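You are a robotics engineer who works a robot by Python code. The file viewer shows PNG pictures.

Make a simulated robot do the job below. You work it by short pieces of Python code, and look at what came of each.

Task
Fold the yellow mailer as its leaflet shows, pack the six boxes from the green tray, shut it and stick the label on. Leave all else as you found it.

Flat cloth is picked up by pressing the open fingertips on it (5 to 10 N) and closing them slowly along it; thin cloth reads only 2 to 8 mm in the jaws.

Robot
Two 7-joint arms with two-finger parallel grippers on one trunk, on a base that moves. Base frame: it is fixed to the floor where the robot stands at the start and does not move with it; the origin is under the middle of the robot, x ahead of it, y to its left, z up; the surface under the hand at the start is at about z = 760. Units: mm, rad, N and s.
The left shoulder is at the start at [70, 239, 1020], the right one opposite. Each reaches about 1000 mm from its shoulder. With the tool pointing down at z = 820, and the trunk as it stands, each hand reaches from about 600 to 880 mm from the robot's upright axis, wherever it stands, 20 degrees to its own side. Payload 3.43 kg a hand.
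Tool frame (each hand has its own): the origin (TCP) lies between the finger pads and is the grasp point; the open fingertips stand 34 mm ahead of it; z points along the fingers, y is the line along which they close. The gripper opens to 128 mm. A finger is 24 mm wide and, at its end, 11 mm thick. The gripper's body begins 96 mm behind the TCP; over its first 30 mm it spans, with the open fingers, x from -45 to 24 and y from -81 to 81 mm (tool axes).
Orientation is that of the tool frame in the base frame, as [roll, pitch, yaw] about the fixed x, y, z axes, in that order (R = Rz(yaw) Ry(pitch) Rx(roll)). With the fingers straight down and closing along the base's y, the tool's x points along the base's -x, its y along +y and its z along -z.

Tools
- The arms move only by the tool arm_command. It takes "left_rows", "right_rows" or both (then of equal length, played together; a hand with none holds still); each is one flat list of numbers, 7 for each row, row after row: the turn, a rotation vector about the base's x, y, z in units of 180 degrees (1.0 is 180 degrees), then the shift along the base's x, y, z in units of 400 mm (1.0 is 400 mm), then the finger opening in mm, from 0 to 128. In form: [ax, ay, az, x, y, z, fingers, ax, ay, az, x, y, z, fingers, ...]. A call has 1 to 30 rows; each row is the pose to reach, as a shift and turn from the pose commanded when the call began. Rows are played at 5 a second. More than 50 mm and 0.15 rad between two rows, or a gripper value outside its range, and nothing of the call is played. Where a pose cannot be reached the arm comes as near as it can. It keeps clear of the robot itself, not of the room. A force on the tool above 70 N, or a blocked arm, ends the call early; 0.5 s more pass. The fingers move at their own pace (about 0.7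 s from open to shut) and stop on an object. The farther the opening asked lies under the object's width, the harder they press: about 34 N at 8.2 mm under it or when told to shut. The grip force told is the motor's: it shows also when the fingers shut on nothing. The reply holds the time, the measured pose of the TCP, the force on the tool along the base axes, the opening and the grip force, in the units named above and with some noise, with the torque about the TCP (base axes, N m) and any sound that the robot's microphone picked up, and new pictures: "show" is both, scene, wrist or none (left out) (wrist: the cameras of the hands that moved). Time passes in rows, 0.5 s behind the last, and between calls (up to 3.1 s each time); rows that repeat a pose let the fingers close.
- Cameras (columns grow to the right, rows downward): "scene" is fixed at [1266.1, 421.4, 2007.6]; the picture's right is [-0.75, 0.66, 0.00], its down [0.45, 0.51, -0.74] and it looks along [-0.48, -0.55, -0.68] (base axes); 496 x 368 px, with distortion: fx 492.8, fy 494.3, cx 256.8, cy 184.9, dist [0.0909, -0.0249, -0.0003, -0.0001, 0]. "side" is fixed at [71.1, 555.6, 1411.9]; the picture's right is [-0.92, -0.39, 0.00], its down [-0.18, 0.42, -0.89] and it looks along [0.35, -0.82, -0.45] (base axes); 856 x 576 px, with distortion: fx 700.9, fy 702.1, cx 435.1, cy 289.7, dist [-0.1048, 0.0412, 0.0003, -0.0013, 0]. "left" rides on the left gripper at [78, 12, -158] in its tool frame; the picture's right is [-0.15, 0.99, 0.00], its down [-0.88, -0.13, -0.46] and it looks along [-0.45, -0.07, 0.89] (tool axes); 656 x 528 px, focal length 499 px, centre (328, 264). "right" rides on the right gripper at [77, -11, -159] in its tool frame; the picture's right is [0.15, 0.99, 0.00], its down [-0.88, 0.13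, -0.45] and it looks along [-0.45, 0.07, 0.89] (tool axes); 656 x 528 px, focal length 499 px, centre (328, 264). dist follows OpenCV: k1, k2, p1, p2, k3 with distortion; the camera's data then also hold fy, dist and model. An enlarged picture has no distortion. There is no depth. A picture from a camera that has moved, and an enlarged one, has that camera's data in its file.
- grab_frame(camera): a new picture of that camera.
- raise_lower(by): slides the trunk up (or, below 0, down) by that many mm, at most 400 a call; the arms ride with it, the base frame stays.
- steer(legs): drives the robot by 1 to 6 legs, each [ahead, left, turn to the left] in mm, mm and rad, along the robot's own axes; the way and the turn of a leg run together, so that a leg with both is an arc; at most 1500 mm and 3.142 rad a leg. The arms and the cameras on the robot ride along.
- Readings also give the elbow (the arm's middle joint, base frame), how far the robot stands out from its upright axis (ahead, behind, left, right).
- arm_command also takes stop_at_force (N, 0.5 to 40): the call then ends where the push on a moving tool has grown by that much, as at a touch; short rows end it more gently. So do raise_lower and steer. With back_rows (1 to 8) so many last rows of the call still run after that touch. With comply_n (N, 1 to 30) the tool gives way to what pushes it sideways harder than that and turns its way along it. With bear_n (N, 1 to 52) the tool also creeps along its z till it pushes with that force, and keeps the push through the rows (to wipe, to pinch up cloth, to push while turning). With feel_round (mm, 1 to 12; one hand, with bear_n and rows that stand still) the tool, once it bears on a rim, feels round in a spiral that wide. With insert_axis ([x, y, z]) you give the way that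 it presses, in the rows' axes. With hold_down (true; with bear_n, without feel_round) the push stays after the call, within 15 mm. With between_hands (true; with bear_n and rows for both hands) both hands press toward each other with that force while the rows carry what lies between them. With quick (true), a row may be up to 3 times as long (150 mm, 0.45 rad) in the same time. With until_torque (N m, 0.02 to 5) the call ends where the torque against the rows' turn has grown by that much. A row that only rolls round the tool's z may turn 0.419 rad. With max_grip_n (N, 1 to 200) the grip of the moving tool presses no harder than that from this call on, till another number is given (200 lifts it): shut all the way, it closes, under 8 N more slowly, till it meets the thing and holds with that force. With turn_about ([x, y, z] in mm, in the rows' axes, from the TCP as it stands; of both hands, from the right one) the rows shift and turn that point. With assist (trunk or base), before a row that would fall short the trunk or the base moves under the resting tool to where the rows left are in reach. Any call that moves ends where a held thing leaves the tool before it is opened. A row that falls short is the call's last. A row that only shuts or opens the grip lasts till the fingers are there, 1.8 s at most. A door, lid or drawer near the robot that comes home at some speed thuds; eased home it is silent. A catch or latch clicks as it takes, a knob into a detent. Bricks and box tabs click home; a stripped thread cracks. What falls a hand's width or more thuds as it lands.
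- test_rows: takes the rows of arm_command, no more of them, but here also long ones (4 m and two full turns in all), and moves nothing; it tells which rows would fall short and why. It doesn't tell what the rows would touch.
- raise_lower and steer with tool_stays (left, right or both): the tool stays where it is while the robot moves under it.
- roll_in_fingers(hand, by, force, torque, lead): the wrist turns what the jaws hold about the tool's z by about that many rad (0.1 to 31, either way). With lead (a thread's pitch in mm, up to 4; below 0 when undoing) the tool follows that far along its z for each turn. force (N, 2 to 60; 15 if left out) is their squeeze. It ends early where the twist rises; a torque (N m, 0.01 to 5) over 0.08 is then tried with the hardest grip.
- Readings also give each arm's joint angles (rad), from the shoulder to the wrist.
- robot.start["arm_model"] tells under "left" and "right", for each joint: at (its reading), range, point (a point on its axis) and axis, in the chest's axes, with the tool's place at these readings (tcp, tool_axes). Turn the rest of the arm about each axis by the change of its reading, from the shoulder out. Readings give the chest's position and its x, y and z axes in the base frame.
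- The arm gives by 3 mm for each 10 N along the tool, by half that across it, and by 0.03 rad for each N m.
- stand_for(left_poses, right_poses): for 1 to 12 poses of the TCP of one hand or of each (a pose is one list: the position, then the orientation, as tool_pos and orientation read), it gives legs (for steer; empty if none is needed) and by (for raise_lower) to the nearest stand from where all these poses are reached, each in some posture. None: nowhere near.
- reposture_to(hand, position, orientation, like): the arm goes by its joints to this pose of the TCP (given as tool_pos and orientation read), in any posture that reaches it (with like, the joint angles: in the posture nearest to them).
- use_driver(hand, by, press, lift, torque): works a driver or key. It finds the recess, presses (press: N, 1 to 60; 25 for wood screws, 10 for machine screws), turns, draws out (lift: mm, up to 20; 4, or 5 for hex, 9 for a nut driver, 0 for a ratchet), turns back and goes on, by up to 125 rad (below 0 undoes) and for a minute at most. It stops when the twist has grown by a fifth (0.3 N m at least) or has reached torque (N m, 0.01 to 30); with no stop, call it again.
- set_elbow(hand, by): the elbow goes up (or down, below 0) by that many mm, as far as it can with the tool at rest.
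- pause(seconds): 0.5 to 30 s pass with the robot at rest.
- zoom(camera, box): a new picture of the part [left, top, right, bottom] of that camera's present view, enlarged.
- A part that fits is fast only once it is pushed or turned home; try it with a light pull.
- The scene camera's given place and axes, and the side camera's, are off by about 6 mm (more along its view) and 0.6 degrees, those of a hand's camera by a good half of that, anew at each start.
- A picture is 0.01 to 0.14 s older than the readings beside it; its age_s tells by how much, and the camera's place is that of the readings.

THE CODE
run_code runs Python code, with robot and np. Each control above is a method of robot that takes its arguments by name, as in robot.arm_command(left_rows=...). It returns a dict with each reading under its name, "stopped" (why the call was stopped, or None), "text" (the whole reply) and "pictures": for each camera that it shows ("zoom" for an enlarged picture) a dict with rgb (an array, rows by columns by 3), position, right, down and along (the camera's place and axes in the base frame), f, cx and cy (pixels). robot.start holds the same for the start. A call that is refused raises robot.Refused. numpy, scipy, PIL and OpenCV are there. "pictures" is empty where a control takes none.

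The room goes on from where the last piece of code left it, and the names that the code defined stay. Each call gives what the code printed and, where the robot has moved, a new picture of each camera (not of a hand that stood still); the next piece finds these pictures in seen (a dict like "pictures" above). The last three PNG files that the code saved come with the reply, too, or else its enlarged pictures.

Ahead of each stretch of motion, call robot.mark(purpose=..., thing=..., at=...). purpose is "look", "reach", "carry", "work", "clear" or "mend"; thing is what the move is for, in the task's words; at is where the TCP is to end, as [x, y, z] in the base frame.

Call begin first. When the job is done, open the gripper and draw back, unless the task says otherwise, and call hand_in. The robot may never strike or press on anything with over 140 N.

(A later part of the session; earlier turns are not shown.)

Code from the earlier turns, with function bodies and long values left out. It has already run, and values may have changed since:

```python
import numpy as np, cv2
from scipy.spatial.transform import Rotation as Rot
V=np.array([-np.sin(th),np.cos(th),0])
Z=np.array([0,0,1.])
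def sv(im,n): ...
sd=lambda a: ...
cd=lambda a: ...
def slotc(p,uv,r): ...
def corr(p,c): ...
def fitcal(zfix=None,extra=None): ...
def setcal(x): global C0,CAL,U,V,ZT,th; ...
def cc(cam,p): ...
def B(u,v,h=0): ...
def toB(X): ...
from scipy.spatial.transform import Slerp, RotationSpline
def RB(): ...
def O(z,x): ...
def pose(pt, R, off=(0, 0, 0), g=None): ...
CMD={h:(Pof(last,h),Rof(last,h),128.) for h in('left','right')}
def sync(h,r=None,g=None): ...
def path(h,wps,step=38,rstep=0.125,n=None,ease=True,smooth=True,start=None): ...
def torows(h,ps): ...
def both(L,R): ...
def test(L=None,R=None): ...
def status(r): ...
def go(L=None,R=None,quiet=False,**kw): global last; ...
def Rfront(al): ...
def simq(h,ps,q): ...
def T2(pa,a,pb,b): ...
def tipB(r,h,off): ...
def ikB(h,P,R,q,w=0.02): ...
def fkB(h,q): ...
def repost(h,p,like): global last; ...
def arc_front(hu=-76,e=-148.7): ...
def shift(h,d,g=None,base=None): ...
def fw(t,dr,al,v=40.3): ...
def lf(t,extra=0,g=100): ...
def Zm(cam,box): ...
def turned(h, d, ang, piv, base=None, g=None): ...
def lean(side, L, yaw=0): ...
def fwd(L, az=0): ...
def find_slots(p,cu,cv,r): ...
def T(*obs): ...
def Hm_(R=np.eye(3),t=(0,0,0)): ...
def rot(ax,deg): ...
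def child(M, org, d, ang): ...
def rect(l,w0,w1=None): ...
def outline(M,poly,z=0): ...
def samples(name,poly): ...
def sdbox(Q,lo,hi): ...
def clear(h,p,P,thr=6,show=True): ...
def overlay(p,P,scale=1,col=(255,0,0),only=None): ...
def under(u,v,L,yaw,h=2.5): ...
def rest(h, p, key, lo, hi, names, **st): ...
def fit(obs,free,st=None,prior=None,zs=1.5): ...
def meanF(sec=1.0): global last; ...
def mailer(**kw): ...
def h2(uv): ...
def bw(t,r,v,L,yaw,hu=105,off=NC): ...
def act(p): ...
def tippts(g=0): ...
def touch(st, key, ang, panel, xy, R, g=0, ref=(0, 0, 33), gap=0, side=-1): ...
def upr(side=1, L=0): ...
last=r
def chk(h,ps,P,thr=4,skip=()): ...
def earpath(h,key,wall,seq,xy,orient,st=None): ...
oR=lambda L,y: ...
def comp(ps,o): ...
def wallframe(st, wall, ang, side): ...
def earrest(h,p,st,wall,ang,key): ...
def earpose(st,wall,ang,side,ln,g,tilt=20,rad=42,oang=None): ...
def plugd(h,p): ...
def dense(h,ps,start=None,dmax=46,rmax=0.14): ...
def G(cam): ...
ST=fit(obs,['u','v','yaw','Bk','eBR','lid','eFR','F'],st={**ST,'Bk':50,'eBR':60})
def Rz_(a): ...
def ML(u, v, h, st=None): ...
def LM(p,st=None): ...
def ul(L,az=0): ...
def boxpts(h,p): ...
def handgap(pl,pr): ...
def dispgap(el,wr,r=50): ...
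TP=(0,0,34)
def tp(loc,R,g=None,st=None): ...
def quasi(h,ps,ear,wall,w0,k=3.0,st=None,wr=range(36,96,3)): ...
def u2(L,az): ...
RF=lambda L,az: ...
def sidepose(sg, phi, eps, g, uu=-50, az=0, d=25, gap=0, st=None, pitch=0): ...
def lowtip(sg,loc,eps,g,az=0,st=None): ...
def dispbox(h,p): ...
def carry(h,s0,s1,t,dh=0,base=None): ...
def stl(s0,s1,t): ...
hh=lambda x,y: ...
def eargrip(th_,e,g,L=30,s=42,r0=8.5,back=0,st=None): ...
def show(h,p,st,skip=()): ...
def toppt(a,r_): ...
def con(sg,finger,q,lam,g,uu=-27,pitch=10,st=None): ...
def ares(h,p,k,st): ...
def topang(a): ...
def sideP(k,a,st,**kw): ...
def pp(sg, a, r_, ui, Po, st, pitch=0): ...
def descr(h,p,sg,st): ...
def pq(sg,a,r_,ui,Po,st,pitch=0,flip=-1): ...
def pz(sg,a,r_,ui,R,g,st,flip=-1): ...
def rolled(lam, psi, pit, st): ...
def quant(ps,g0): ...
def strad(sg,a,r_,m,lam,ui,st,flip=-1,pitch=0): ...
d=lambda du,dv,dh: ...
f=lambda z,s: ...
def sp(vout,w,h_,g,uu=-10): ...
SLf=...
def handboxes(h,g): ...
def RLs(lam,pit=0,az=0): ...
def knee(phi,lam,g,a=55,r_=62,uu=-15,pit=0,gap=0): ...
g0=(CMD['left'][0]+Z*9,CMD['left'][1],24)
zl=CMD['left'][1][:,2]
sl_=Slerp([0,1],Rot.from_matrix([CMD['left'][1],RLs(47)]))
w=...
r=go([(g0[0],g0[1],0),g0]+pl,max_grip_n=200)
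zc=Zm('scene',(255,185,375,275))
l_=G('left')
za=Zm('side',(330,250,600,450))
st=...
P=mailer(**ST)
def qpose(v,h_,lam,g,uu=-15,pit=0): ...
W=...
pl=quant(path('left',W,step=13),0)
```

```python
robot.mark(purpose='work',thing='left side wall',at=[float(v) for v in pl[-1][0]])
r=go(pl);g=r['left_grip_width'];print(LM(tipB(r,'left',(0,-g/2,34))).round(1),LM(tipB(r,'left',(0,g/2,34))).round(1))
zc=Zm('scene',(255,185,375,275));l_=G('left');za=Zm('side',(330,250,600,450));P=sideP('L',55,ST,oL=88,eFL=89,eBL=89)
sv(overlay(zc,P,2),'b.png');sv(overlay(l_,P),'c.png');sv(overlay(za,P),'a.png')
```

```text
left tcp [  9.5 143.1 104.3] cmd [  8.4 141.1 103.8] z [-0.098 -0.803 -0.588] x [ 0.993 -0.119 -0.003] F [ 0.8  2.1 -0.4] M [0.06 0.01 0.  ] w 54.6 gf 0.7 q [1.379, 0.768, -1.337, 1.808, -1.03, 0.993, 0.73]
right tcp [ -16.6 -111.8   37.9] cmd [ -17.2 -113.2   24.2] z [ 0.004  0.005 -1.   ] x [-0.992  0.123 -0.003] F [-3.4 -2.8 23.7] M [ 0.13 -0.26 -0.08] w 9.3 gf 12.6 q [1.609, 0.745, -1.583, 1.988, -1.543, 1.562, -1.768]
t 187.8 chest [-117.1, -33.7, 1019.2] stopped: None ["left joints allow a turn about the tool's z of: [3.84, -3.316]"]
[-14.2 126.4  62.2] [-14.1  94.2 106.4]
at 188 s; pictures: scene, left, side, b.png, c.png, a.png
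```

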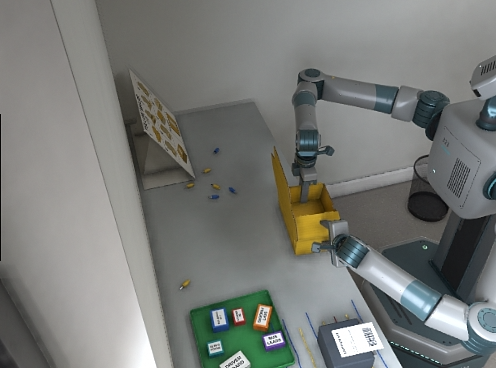

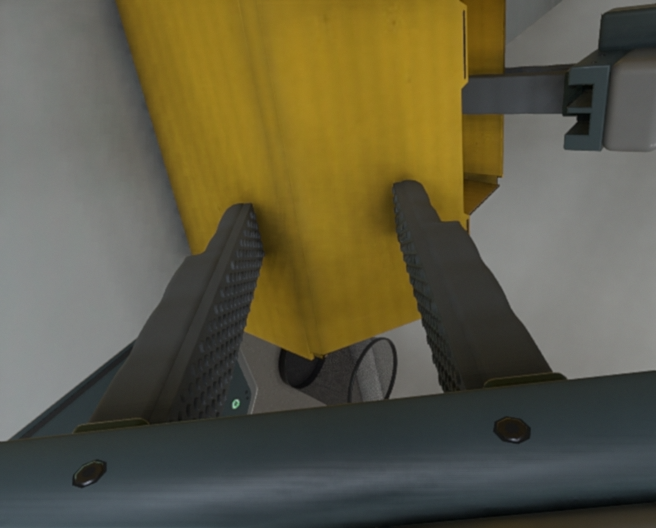

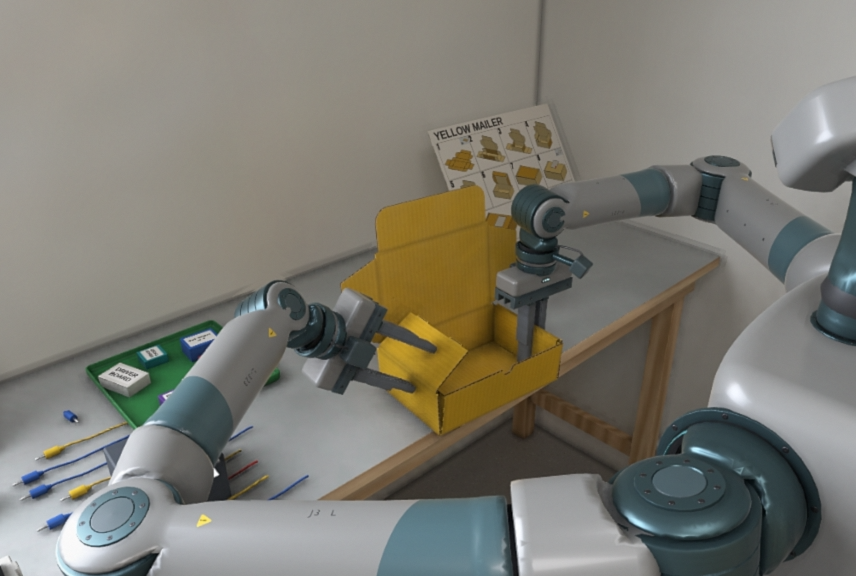

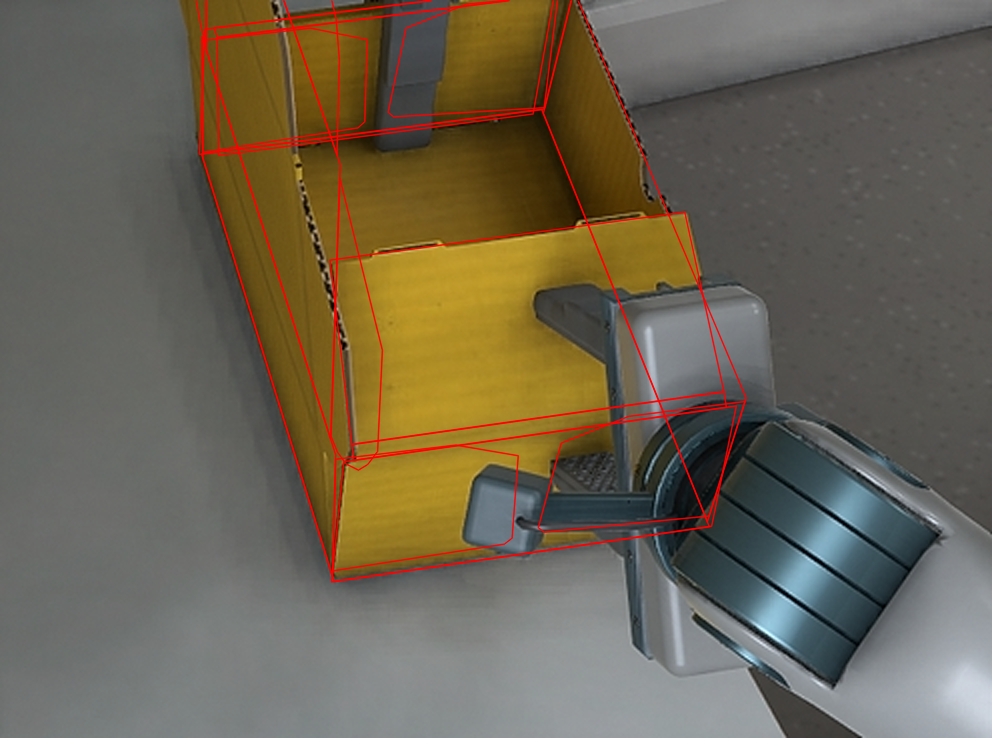

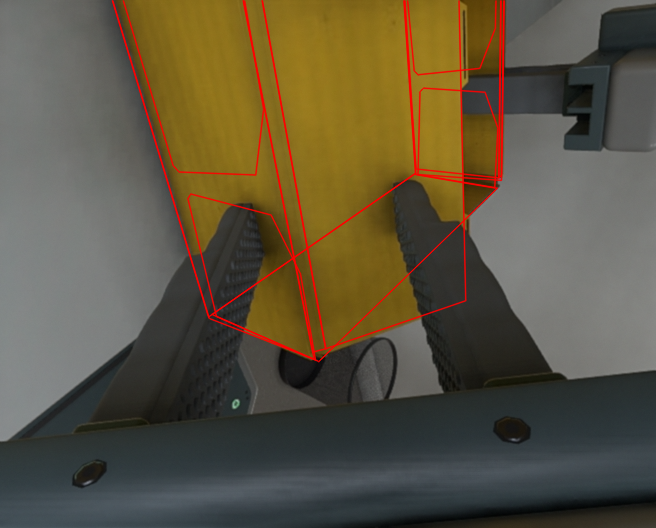

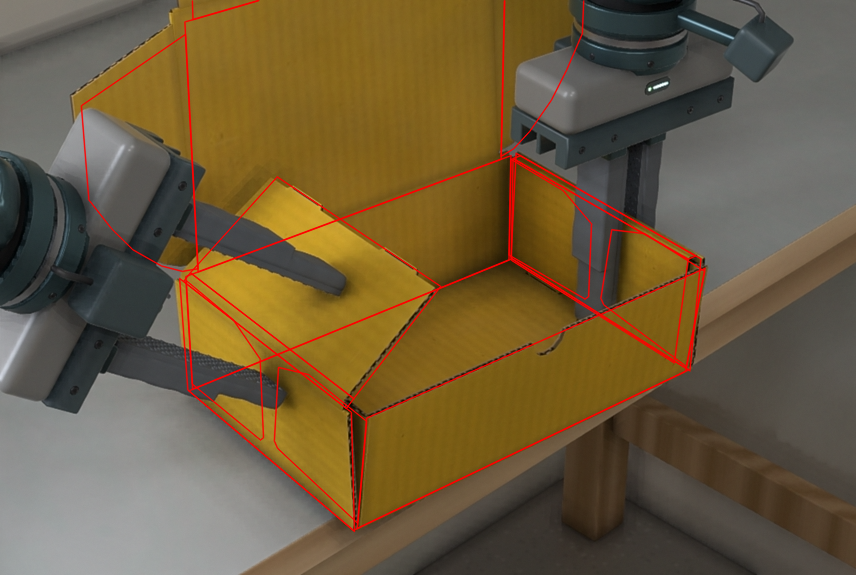

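```python
oL_=RB()@np.array([1,1.5,0.5])
W=[pq(1,a_,r_,-15,(-15,vo,ho),ST,pit,1) for a_,r_,vo,ho,pit in[(64,46,124.2,61,1),(82,51,124,60,2),(101,54,124,55,3),(120,56,124.5,44,4),(137,59,124,32,4),(149,64,123.5,20,4)]]
RSL=RLs(0,4)
def spl(vout,w,h_,g,uu=-15): return pose(ML(uu,vout-w/2,h_),RSL,TP,g)
W+=[spl(123,34,9,35)]
for p in W: print(*descr('left',p,1,ST),handgap(p,CMD['right']),[x for x in clear('left',p,mailer(**{**ST,'Bk':86}),8) if x[0] in('lid','dL','flap')])
a=quant(path('left',comp(W,oL_),step=11,rstep=0.11),CMD['left'][2])
b=comp([spl(122.5,26,8.5,22),spl(122.3,20,9,13),spl(122.3,14,9,5),spl(122.3,10,9,0),spl(122.3,10,9,0)],oL_)
print(len(a),[round(p[2]) for p in a+b])
robot.mark(purpose='work',thing='left inner wall (roll over)',at=[float(v) for v in b[-1][0]])
r=go(a);g=r['left_grip_width'];print(LM(tipB(r,'left',(0,-g/2,34))).round(1),LM(tipB(r,'left',(0,g/2,34))).round(1))
zc=Zm('scene',(255,185,375,275));l_=G('left');P=sideP('L',157,ST,oL=89,eFL=89,eBL=89,Bk=85)
sv(overlay(zc,P,2),'b.png');sv(overlay(l_,P),'c.png')
```

```text
out [-15. 124.  61.] in [-15.  80.  98.] g 58 z [ 0.02 -0.64 -0.76] 111.0 []
out [-15. 124.  60.] in [-15.  70.  86.] g 59 z [ 0.03 -0.44 -0.9 ] 103.0 []
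out [-15. 124.  55.] in [-15.  67.  69.] g 59 z [ 0.05 -0.24 -0.97] 100.0 []
out [-15. 125.  44.] in [-15.  70.  53.] g 55 z [ 0.07 -0.16 -0.98] 86.0 []
out [-15. 124.  32.] in [-15.  77.  38.] g 47 z [ 0.07 -0.13 -0.99] 79.0 []
out [-15. 123.  20.] in [-15.  83.  26.] g 41 z [ 0.07 -0.16 -0.99] 84.0 []
out [-15. 123.   9.] in [-15.  88.   9.] g 35 z [ 0.07  0.   -1.  ] 64.0 []
14 [54, 54, 58, 58, 58, 58, 58, 58, 58, 49, 44, 40, 40, 35, 22, 13, 5, 0, 0]
left tcp [  0.7 110.4  44.6] cmd [  1.5 110.4  42.4] z [ 0.071 -0.009 -0.997] x [ 0.991 -0.116  0.072] F [ 0.3 -1.6  0.4] M [-0.04  0.04  0.  ] w 35.3 gf 0.2 q [1.768, 0.347, -1.772, 1.827, -1.497, 1.379, 1.337]
right tcp [ -16.5 -111.6   37.9] cmd [ -17.2 -113.2   24.2] z [ 0.005  0.005 -1.   ] x [-0.992  0.123 -0.004] F [-2.5  0.1 23.1] M [ 0.    0.14 -0.05] w 9.3 gf 12.5 q [1.611, 0.742, -1.583, 1.988, -1.543, 1.566, -1.765]
t 191.0 chest [-117.5, -35.7, 1018.3] stopped: None ["left joints allow a turn about the tool's z of: [4.189, -2.094]"]
[-16.5 121.9  10.7] [-16.5  86.6  10.7]
at 191 s; pictures: scene, left, side, b.png, c.png
```

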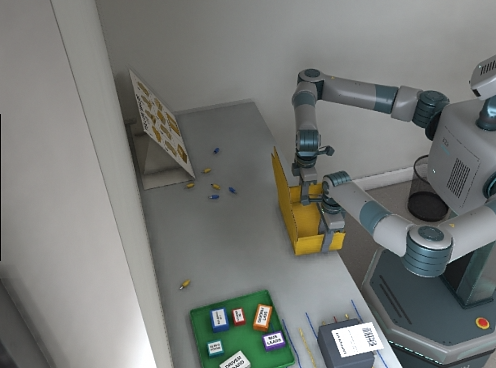

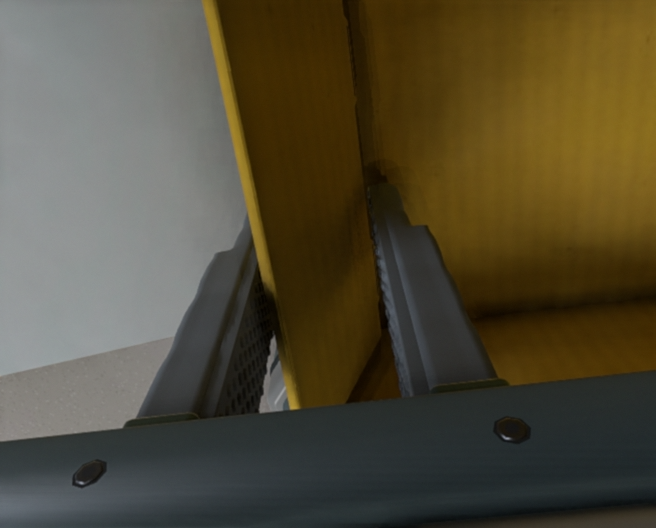

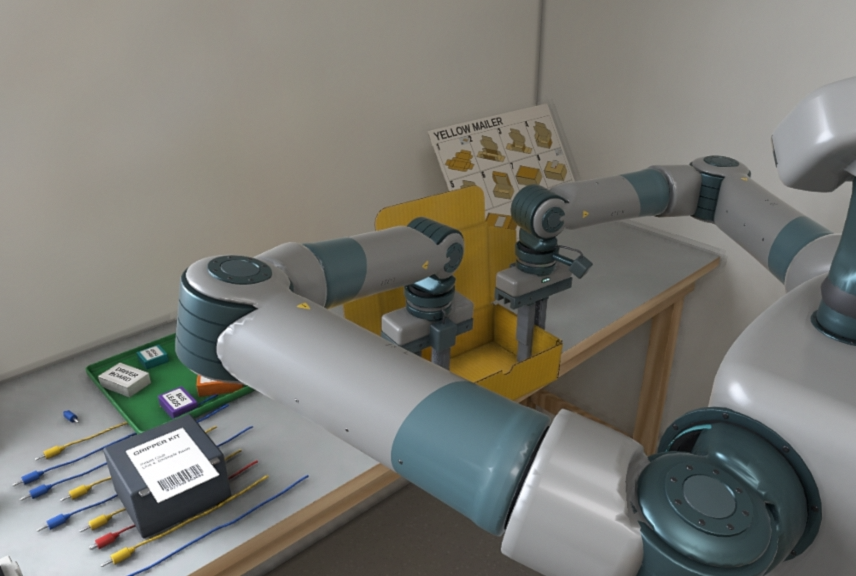

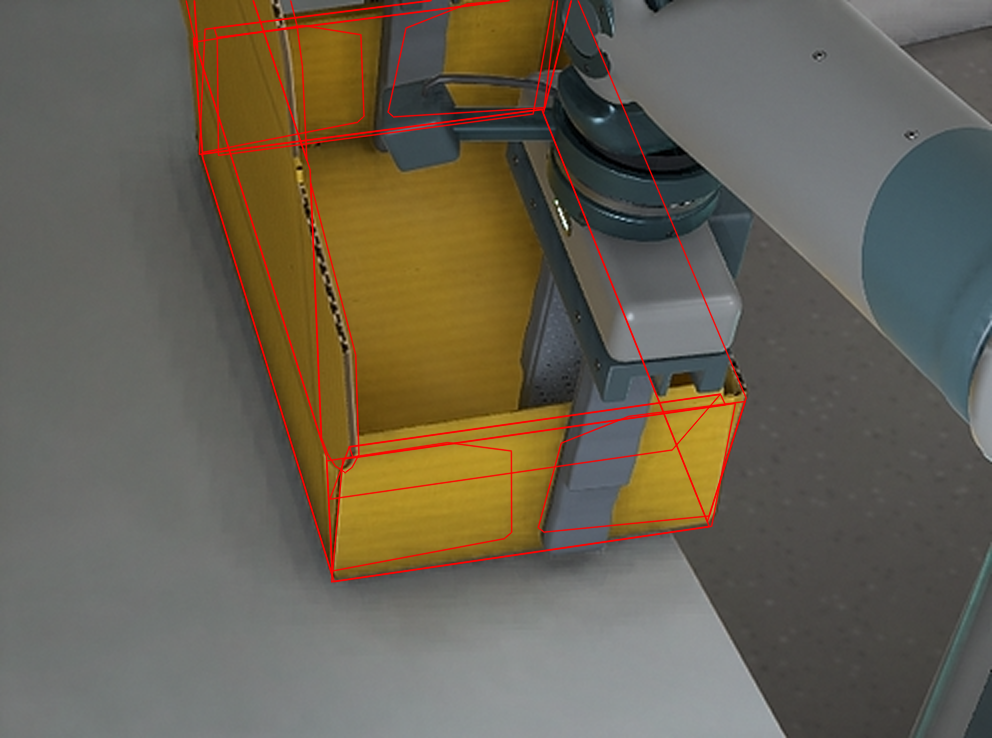

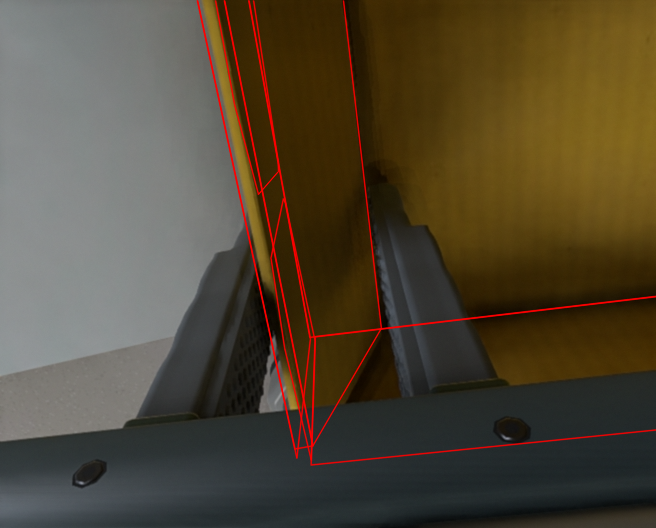

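```python
oL_=RB()@np.array([-0.8,0.5,2.0])
b=comp([spl(122,27,9.5,23),spl(122,20,9.5,13),spl(121.8,14,10,5),spl(121.8,10,10,0),spl(121.8,10,10,0)],oL_)
r=go(b);g=r['left_grip_width'];print(LM(tipB(r,'left',(0,-g/2,34))).round(1),LM(tipB(r,'left',(0,g/2,34))).round(1))
r_=G('right');zr=Zm('right',(480,150,656,420));sv(f(zr,(430,660)),'a.png');l_=G('left');sv(f(l_,(656,528)),'c.png')
```

```text
left tcp [  3.9 119.6  42.6] cmd [  4.6 122.1  41.9] z [ 0.072 -0.005 -0.997] x [ 0.99  -0.12   0.072] F [-0.3  1.5  1.9] M [ 0.04  0.05 -0.15] w 8.4 gf 26.7 q [1.765, 0.368, -1.775, 1.829, -1.499, 1.382, 1.314]
right tcp [ -17.2 -112.3   37.5] cmd [ -17.2 -113.2   24.2] z [ 0.003  0.005 -1.   ] x [-0.992  0.128 -0.002] F [-2.6 -1.9 24. ] M [-0.01  0.06 -0.1 ] w 9.3 gf 11.8 q [1.611, 0.744, -1.583, 1.986, -1.543, 1.566, -1.765]
t 192.2 chest [-117.6, -35.2, 1018.4] stopped: None ["left joints allow a turn about the tool's z of: [4.189, -1.745]"]
[-14.4 118.1   8.7] [-14.4 109.7   8.7]
at 192 s; pictures: scene, left, side, a.png, c.png
```

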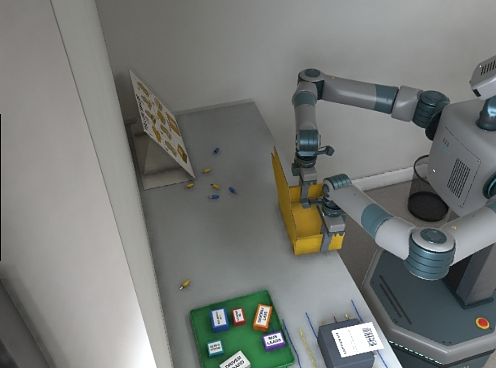

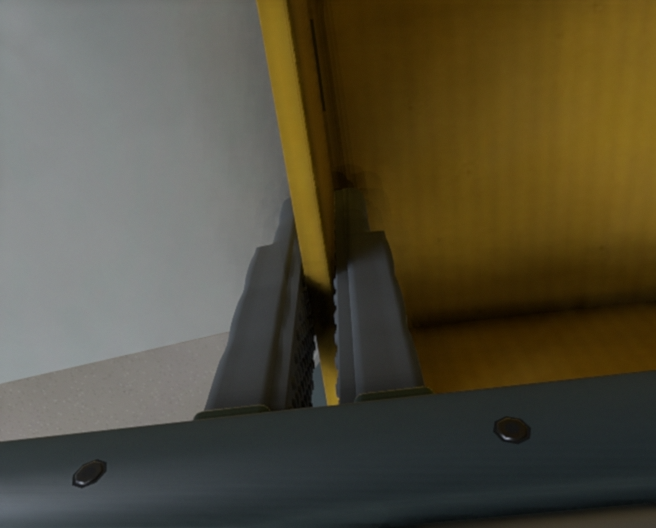

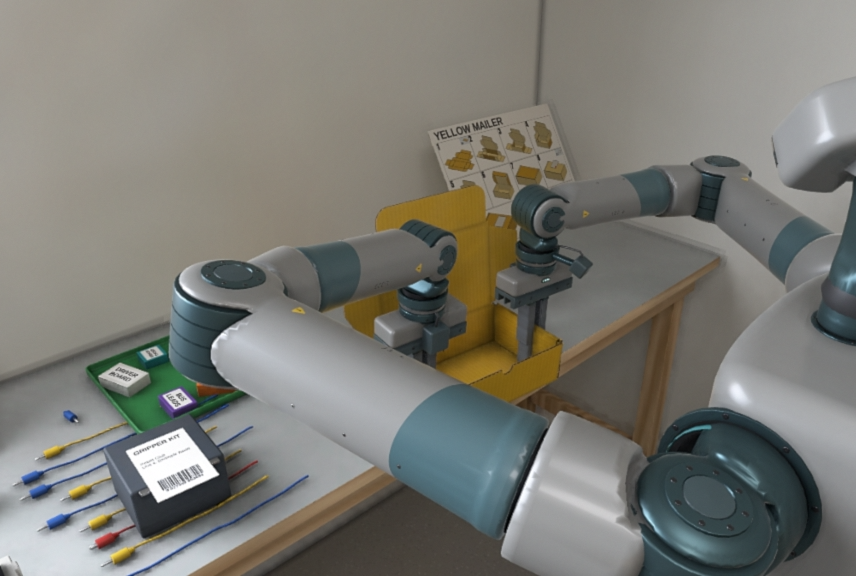

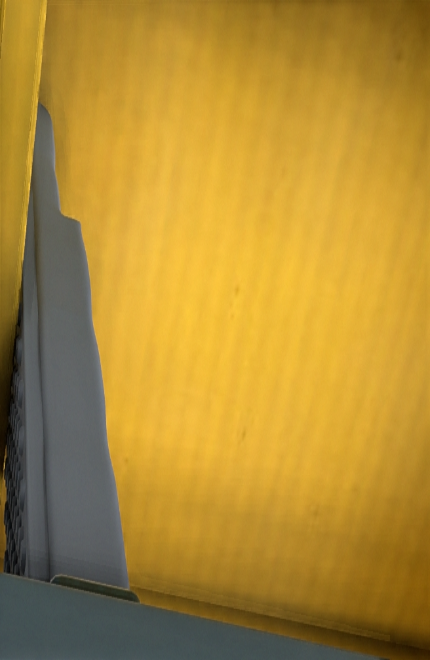

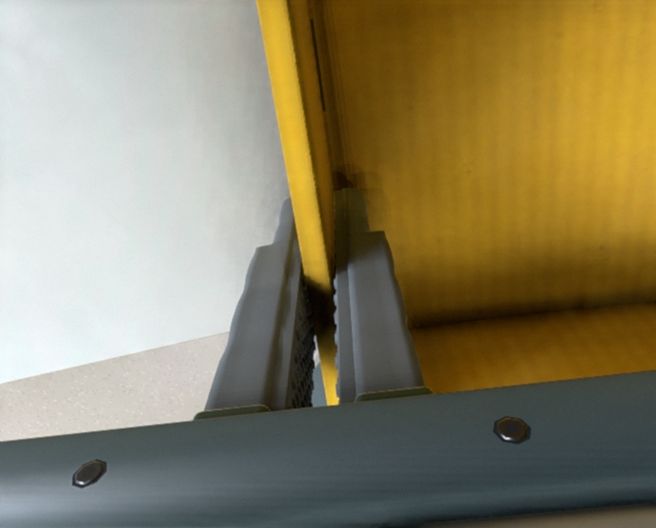

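```python
ps=[shift('left',(0,-1,-dz),g=0) for dz in(3,7,11,14,16,16)]
robot.mark(purpose='work',thing='left inner wall (press down)',at=[float(v) for v in shift('left',(0,0,-4))[0]])
r=go(ps,max_grip_n=14,stop_at_force=38);g=r['left_grip_width']
print(LM(tipB(r,'left',(0,g/2,34))).round(1))
z3=Zm('left',(250,0,410,130));sv(f(z3,(656,528)),'b.png')
```

```text
left tcp [  4.4 121.6  37.4] cmd [  4.6 121.1  25.9] z [ 0.075 -0.007 -0.997] x [ 0.99  -0.118  0.075] F [-1.2  6.6 27.1] M [ 0.07  0.31 -0.19] w 8.7 gf 12.0 q [1.754, 0.367, -1.777, 1.824, -1.511, 1.377, 1.316]
right tcp [ -17.1 -112.2   37.5] cmd [ -17.2 -113.2   24.2] z [ 0.005  0.005 -1.   ] x [-0.992  0.124 -0.004] F [-0.5 -3.7 23.3] M [ 0.05 -0.06 -0.08] w 9.3 gf 12.1 q [1.609, 0.744, -1.585, 1.981, -1.543, 1.564, -1.77]
t 193.6 chest [-118.7, -33.7, 1018.8] stopped: None ["left joints allow a turn about the tool's z of: [4.189, -1.92]"]
[-14.1 111.5   3.5]
at 194 s; pictures: scene, left, side, b.png
```

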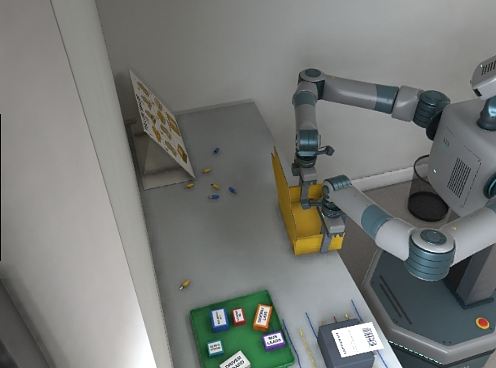

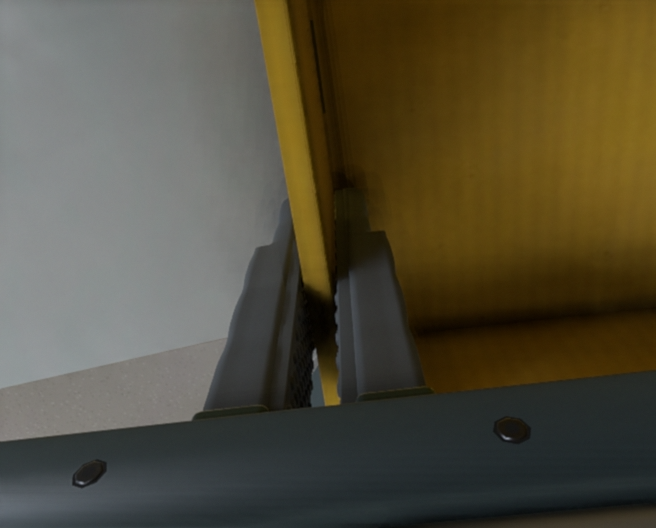

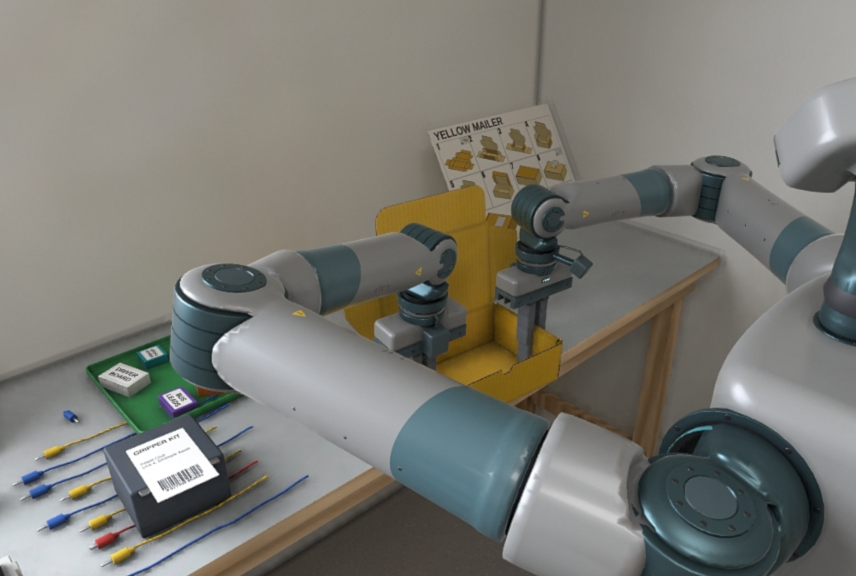

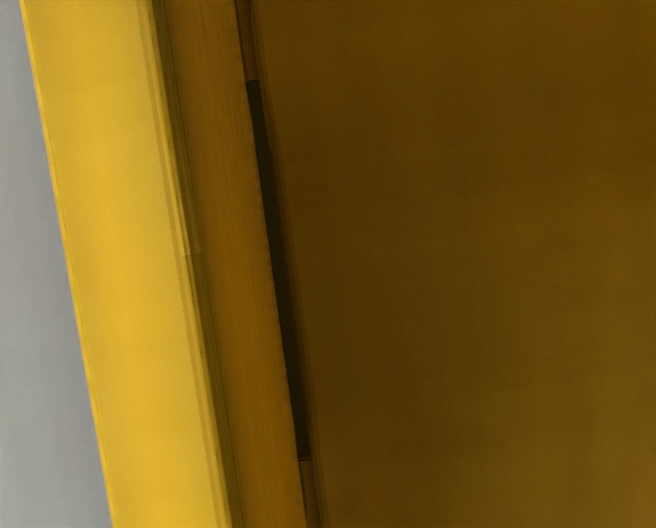

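```python
z1=Zm('scene',(290,225,320,258));z2=Zm('scene',(330,222,355,252));z3=Zm('left',(270,0,380,88));z4=Zm('side',(370,300,450,360))
sv(np.hstack([f(z1,(520,572)),f(z2,(477,572))]),'a.png');sv(cv2.convertScaleAbs(z3['rgb'].astype(np.uint8),alpha=2.6),'b.png');sv(f(z4,(768,576)),'c.png')
```

```text
at 194 s; pictures: a.png, b.png, c.png
```

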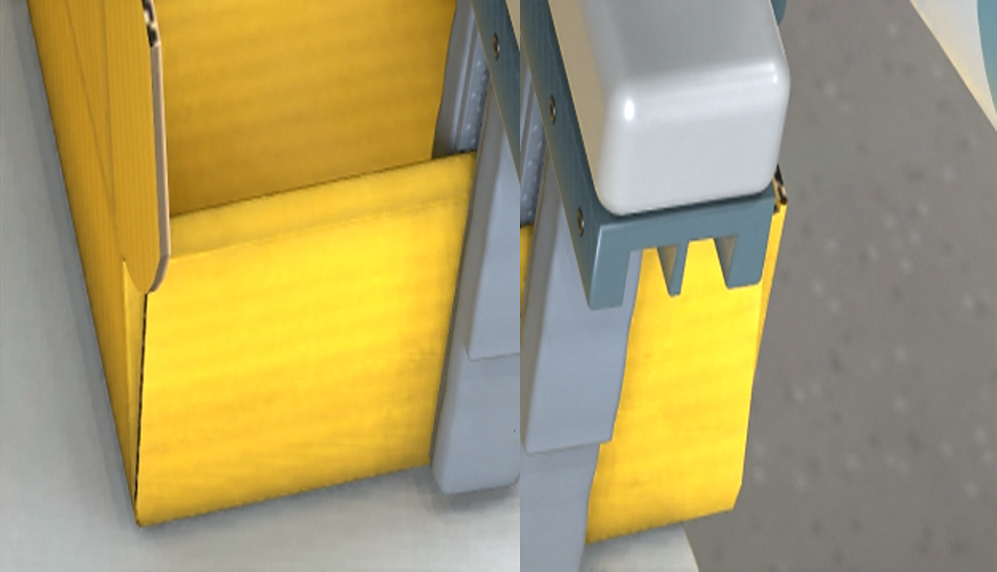

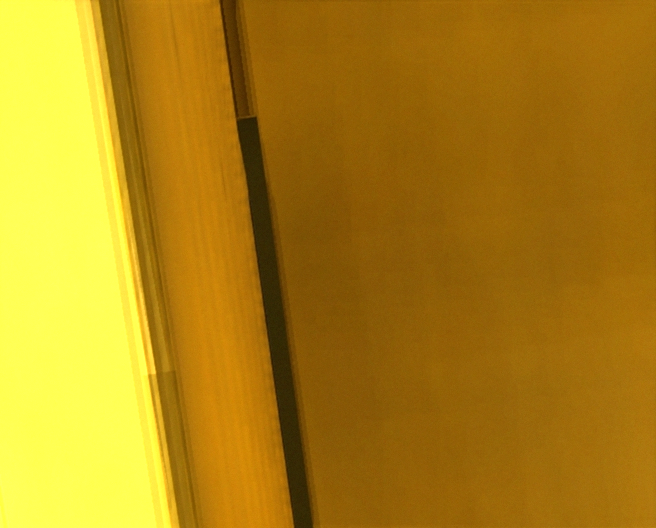

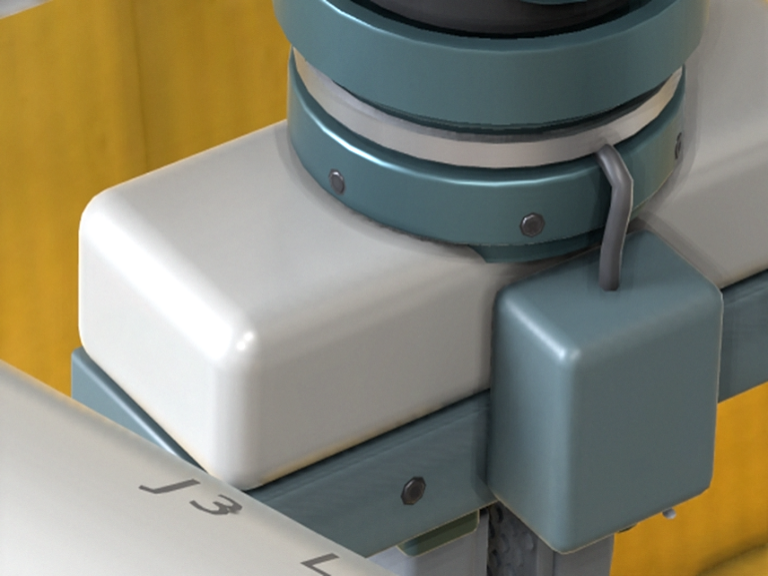

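```python
ps=[shift('left',(0,-0.5,9),g=0),shift('left',(0,-0.5,9),g=13),shift('left',(0,-1,16),g=13),shift('left',(0,-1.5,22),g=13)]
robot.mark(purpose='mend',thing='left inner wall (tabs into slots)',at=[float(v) for v in ps[-1][0]])
r=go(ps,max_grip_n=200);g=r['left_grip_width']
print(LM(tipB(r,'left',(0,-g/2,34))).round(1),LM(tipB(r,'left',(0,g/2,34))).round(1))
z3=Zm('left',(270,0,380,88));sv(cv2.convertScaleAbs(z3['rgb'].astype(np.uint8),alpha=2.6),'b.png')
```

```text
left tcp [  2.5 117.9  47.6] cmd [  4.6 119.6  47.9] z [ 0.065 -0.005 -0.998] x [ 0.991 -0.119  0.065] F [-0.7  0.4 -2.1] M [-0.02 -0.03 -0.08] w 13.2 gf 2.4 q [1.768, 0.365, -1.763, 1.822, -1.487, 1.395, 1.311]
right tcp [ -17.1 -112.5   37.5] cmd [ -17.2 -113.2   24.2] z [ 0.006  0.015 -1.   ] x [-0.993  0.122 -0.004] F [-3.8 -2.6 23.5] M [ 0.27  0.02 -0.01] w 9.3 gf 11.7 q [1.609, 0.749, -1.581, 1.99, -1.543, 1.56, -1.77]
t 195.1 chest [-118.0, -36.2, 1018.5] stopped: None ["left joints allow a turn about the tool's z of: [4.189, -1.745]"]
[-15.9 118.6  13.7] [-15.9 105.4  13.7]
at 195 s; pictures: scene, left, side, b.png
```

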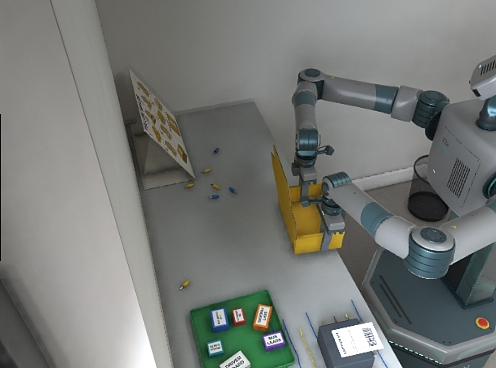

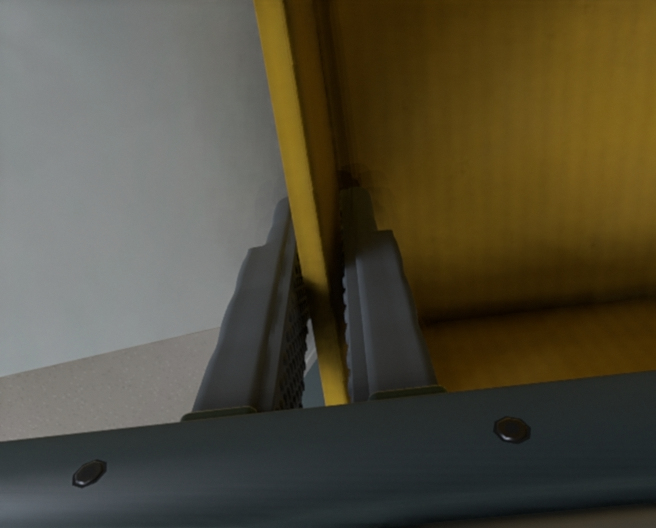

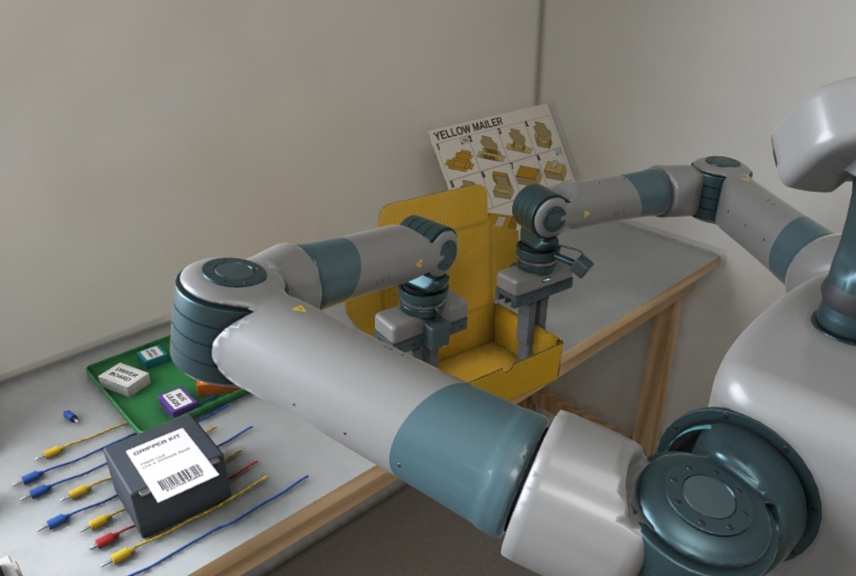

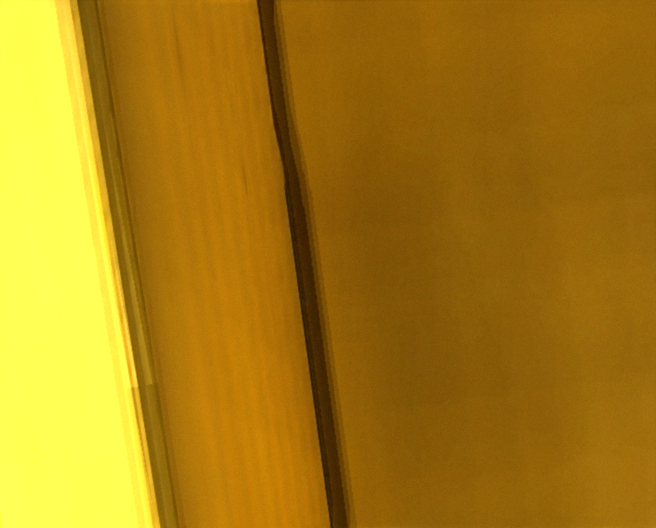

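```python
ps=[shift('left',(0,0.8,0),g=7.5),shift('left',(0,0.8,0),g=7.5),shift('left',(0,0.8,-4),g=7.5),shift('left',(0,0.8,-8),g=7.5),shift('left',(0,0.8,-11),g=7.5)]
r=go(ps);g=r['left_grip_width']
print(LM(tipB(r,'left',(0,-g/2,34))).round(1),LM(tipB(r,'left',(0,g/2,34))).round(1))
z3=Zm('left',(270,0,380,88));sv(cv2.convertScaleAbs(z3['rgb'].astype(np.uint8),alpha=2.6),'b.png')
```

```text
left tcp [  5.4 121.8  41.9] cmd [  4.6 120.4  36.9] z [ 0.074 -0.007 -0.997] x [ 0.99  -0.118  0.074] F [-1.1  4.5  9.9] M [ 0.06  0.16 -0.12] w 8.9 gf 8.1 q [1.758, 0.368, -1.77, 1.827, -1.506, 1.386, 1.314]
right tcp [ -17.  -112.2   37.6] cmd [ -17.2 -113.2   24.2] z [ 0.004  0.005 -1.   ] x [-0.992  0.124 -0.003] F [-2.1 -2.9 23.2] M [-0.02 -0.17 -0.1 ] w 9.3 gf 12.5 q [1.611, 0.744, -1.585, 1.984, -1.543, 1.566, -1.77]
t 196.8 chest [-118.7, -33.6, 1020.9] stopped: None ["left joints allow a turn about the tool's z of: [4.189, -1.745]"]
[-13.2 120.6   8. ] [-13.2 111.7   8. ]
at 197 s; pictures: scene, left, side, b.png
```

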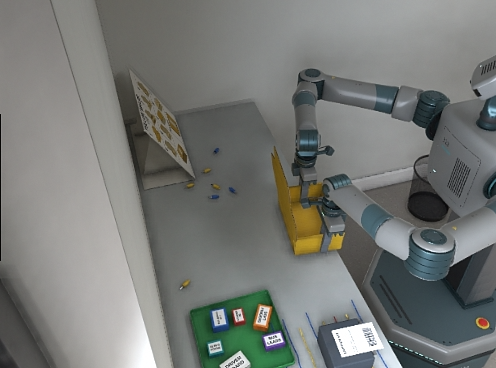

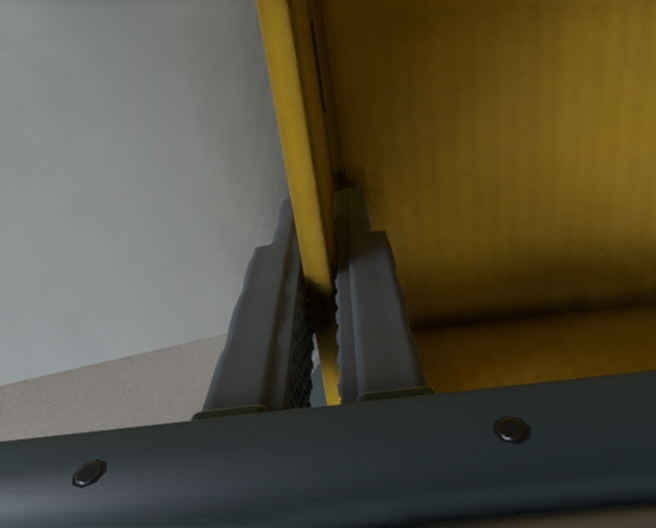

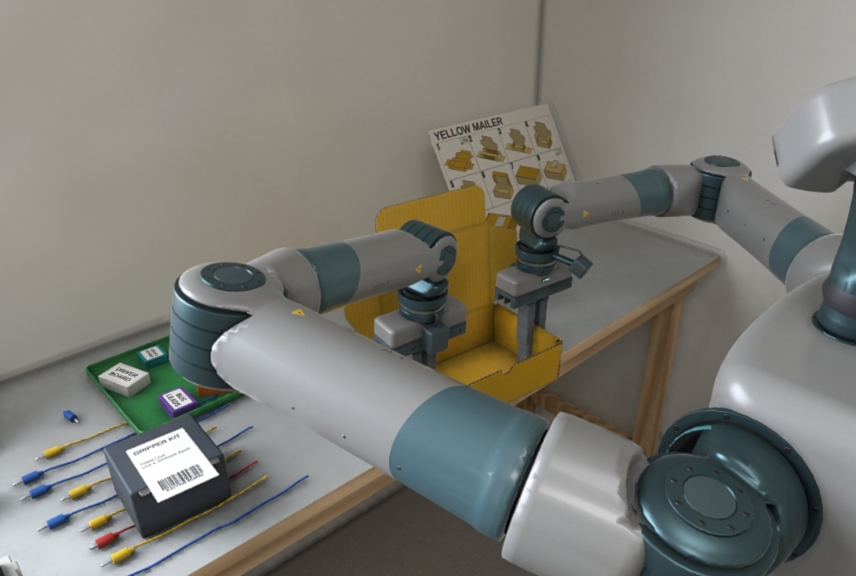

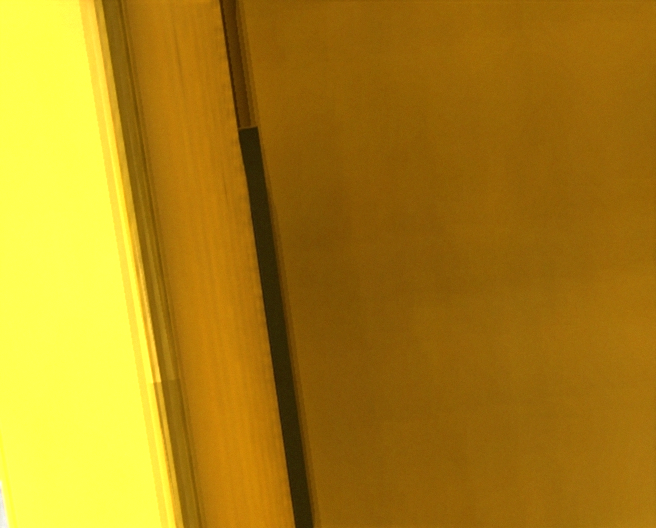

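```python
ps=[shift('left',(0.3,2.5,0),g=0),shift('left',(0.4,3.5,-4),g=0),shift('left',(0.4,3.5,-9),g=0),shift('left',(0.4,3.5,-14),g=0),shift('left',(0.4,3.5,-18),g=0),shift('left',(0.4,3.5,-18),g=0)]
r=go(ps,stop_at_force=36);g=r['left_grip_width']
print(LM(tipB(r,'left',(0,-g/2,34))).round(1),LM(tipB(r,'left',(0,g/2,34))).round(1))
z3=Zm('left',(270,0,380,88));sv(cv2.convertScaleAbs(z3['rgb'].astype(np.uint8),alpha=2.6),'b.png')
```

```text
left tcp [  4.6 122.4  38.9] cmd [  5.  123.9  18.9] z [ 0.075 -0.009 -0.997] x [ 0.99  -0.118  0.076] F [-2.1  2.9 40.5] M [ 0.05  0.18 -0.12] w 8.6 gf 33.4 q [1.77, 0.367, -1.787, 1.819, -1.496, 1.367, 1.306]
right tcp [ -17.  -112.3   37.6] cmd [ -17.2 -113.2   24.2] z [ 0.006  0.005 -1.   ] x [-0.992  0.126 -0.005] F [ 2.  -1.5 23.1] M [-0.02  0.2  -0.07] w 9.3 gf 11.6 q [1.614, 0.74, -1.581, 1.977, -1.536, 1.569, -1.773]
t 198.3 chest [-120.1, -34.1, 1015.7] stopped: None ["left joints allow a turn about the tool's z of: [4.189, -1.745]"]
[-13.9 121.    5. ] [-13.9 112.4   5. ]
at 198 s; pictures: scene, left, side, b.png
```

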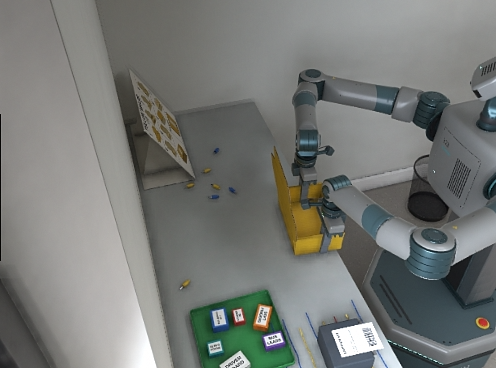

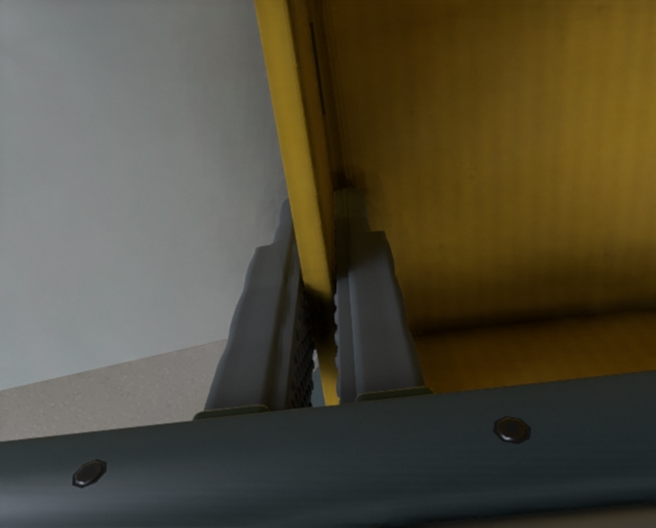

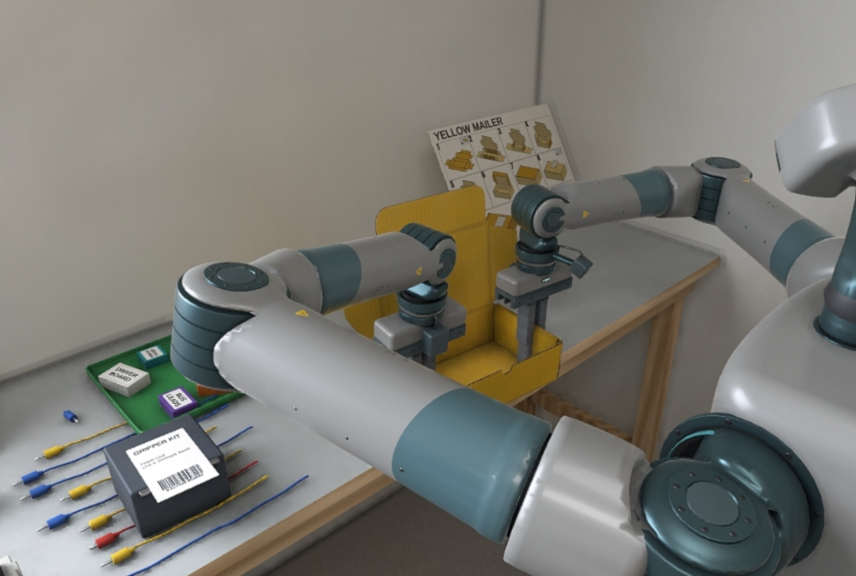

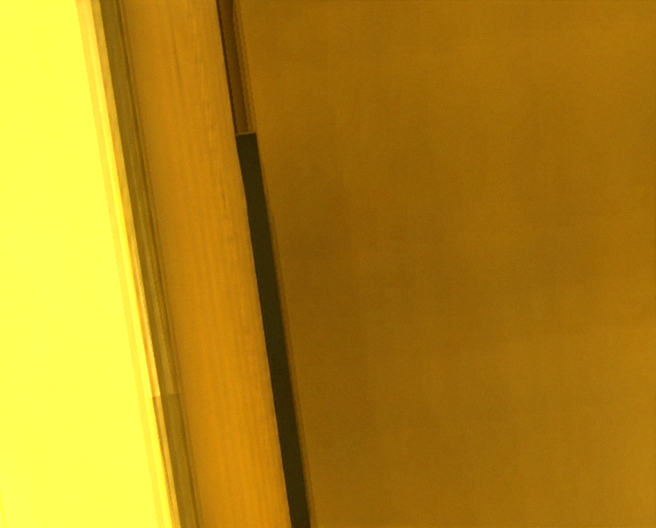

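```python
ps=[shift('right',(0,0.8,8),g=0),shift('right',(0,0.8,8),g=18),shift('right',(0,0.8,14),g=18)]
robot.mark(purpose='clear',thing='right side wall',at=[float(v) for v in ps[-1][0]])
r=go(None,ps,max_grip_n=200)
z3=Zm('left',(270,0,380,88));sv(cv2.convertScaleAbs(z3['rgb'].astype(np.uint8),alpha=2.6),'b.png')
za=Zm('side',(340,170,600,400));sv(overlay(za,mailer(**{**ST,'Bk':84.5,'lid':0,'oL':90,'s1L':90,'s2L':90,'eBL':90,'eFL':90,'v':3.4})),'a.png')
```

```text
left tcp [  4.7 122.5  38.6] cmd [  5.  123.9  18.9] z [ 0.07  -0.008 -0.998] x [ 0.99 -0.12  0.07] F [-2.7  3.3 40.4] M [ 0.11  0.73 -0.12] w 8.5 gf 34.1 q [1.77, 0.367, -1.785, 1.822, -1.494, 1.368, 1.307]
right tcp [ -18.6 -112.3   41. ] cmd [ -17.2 -112.4   38.2] z [ 0.003 -0.004 -1.   ] x [-0.992  0.125 -0.003] F [ 0.2  0.8 -0.1] M [-0.03 -0.01  0.  ] w 18.5 gf 0.1 q [1.623, 0.738, -1.58, 1.986, -1.529, 1.583, -1.763]
t 199.9 chest [-118.4, -34.8, 1015.6] stopped: None ["right joints allow a turn about the tool's z of: [4.712, -1.222]"]
at 200 s; pictures: scene, right, side, b.png, a.png
```

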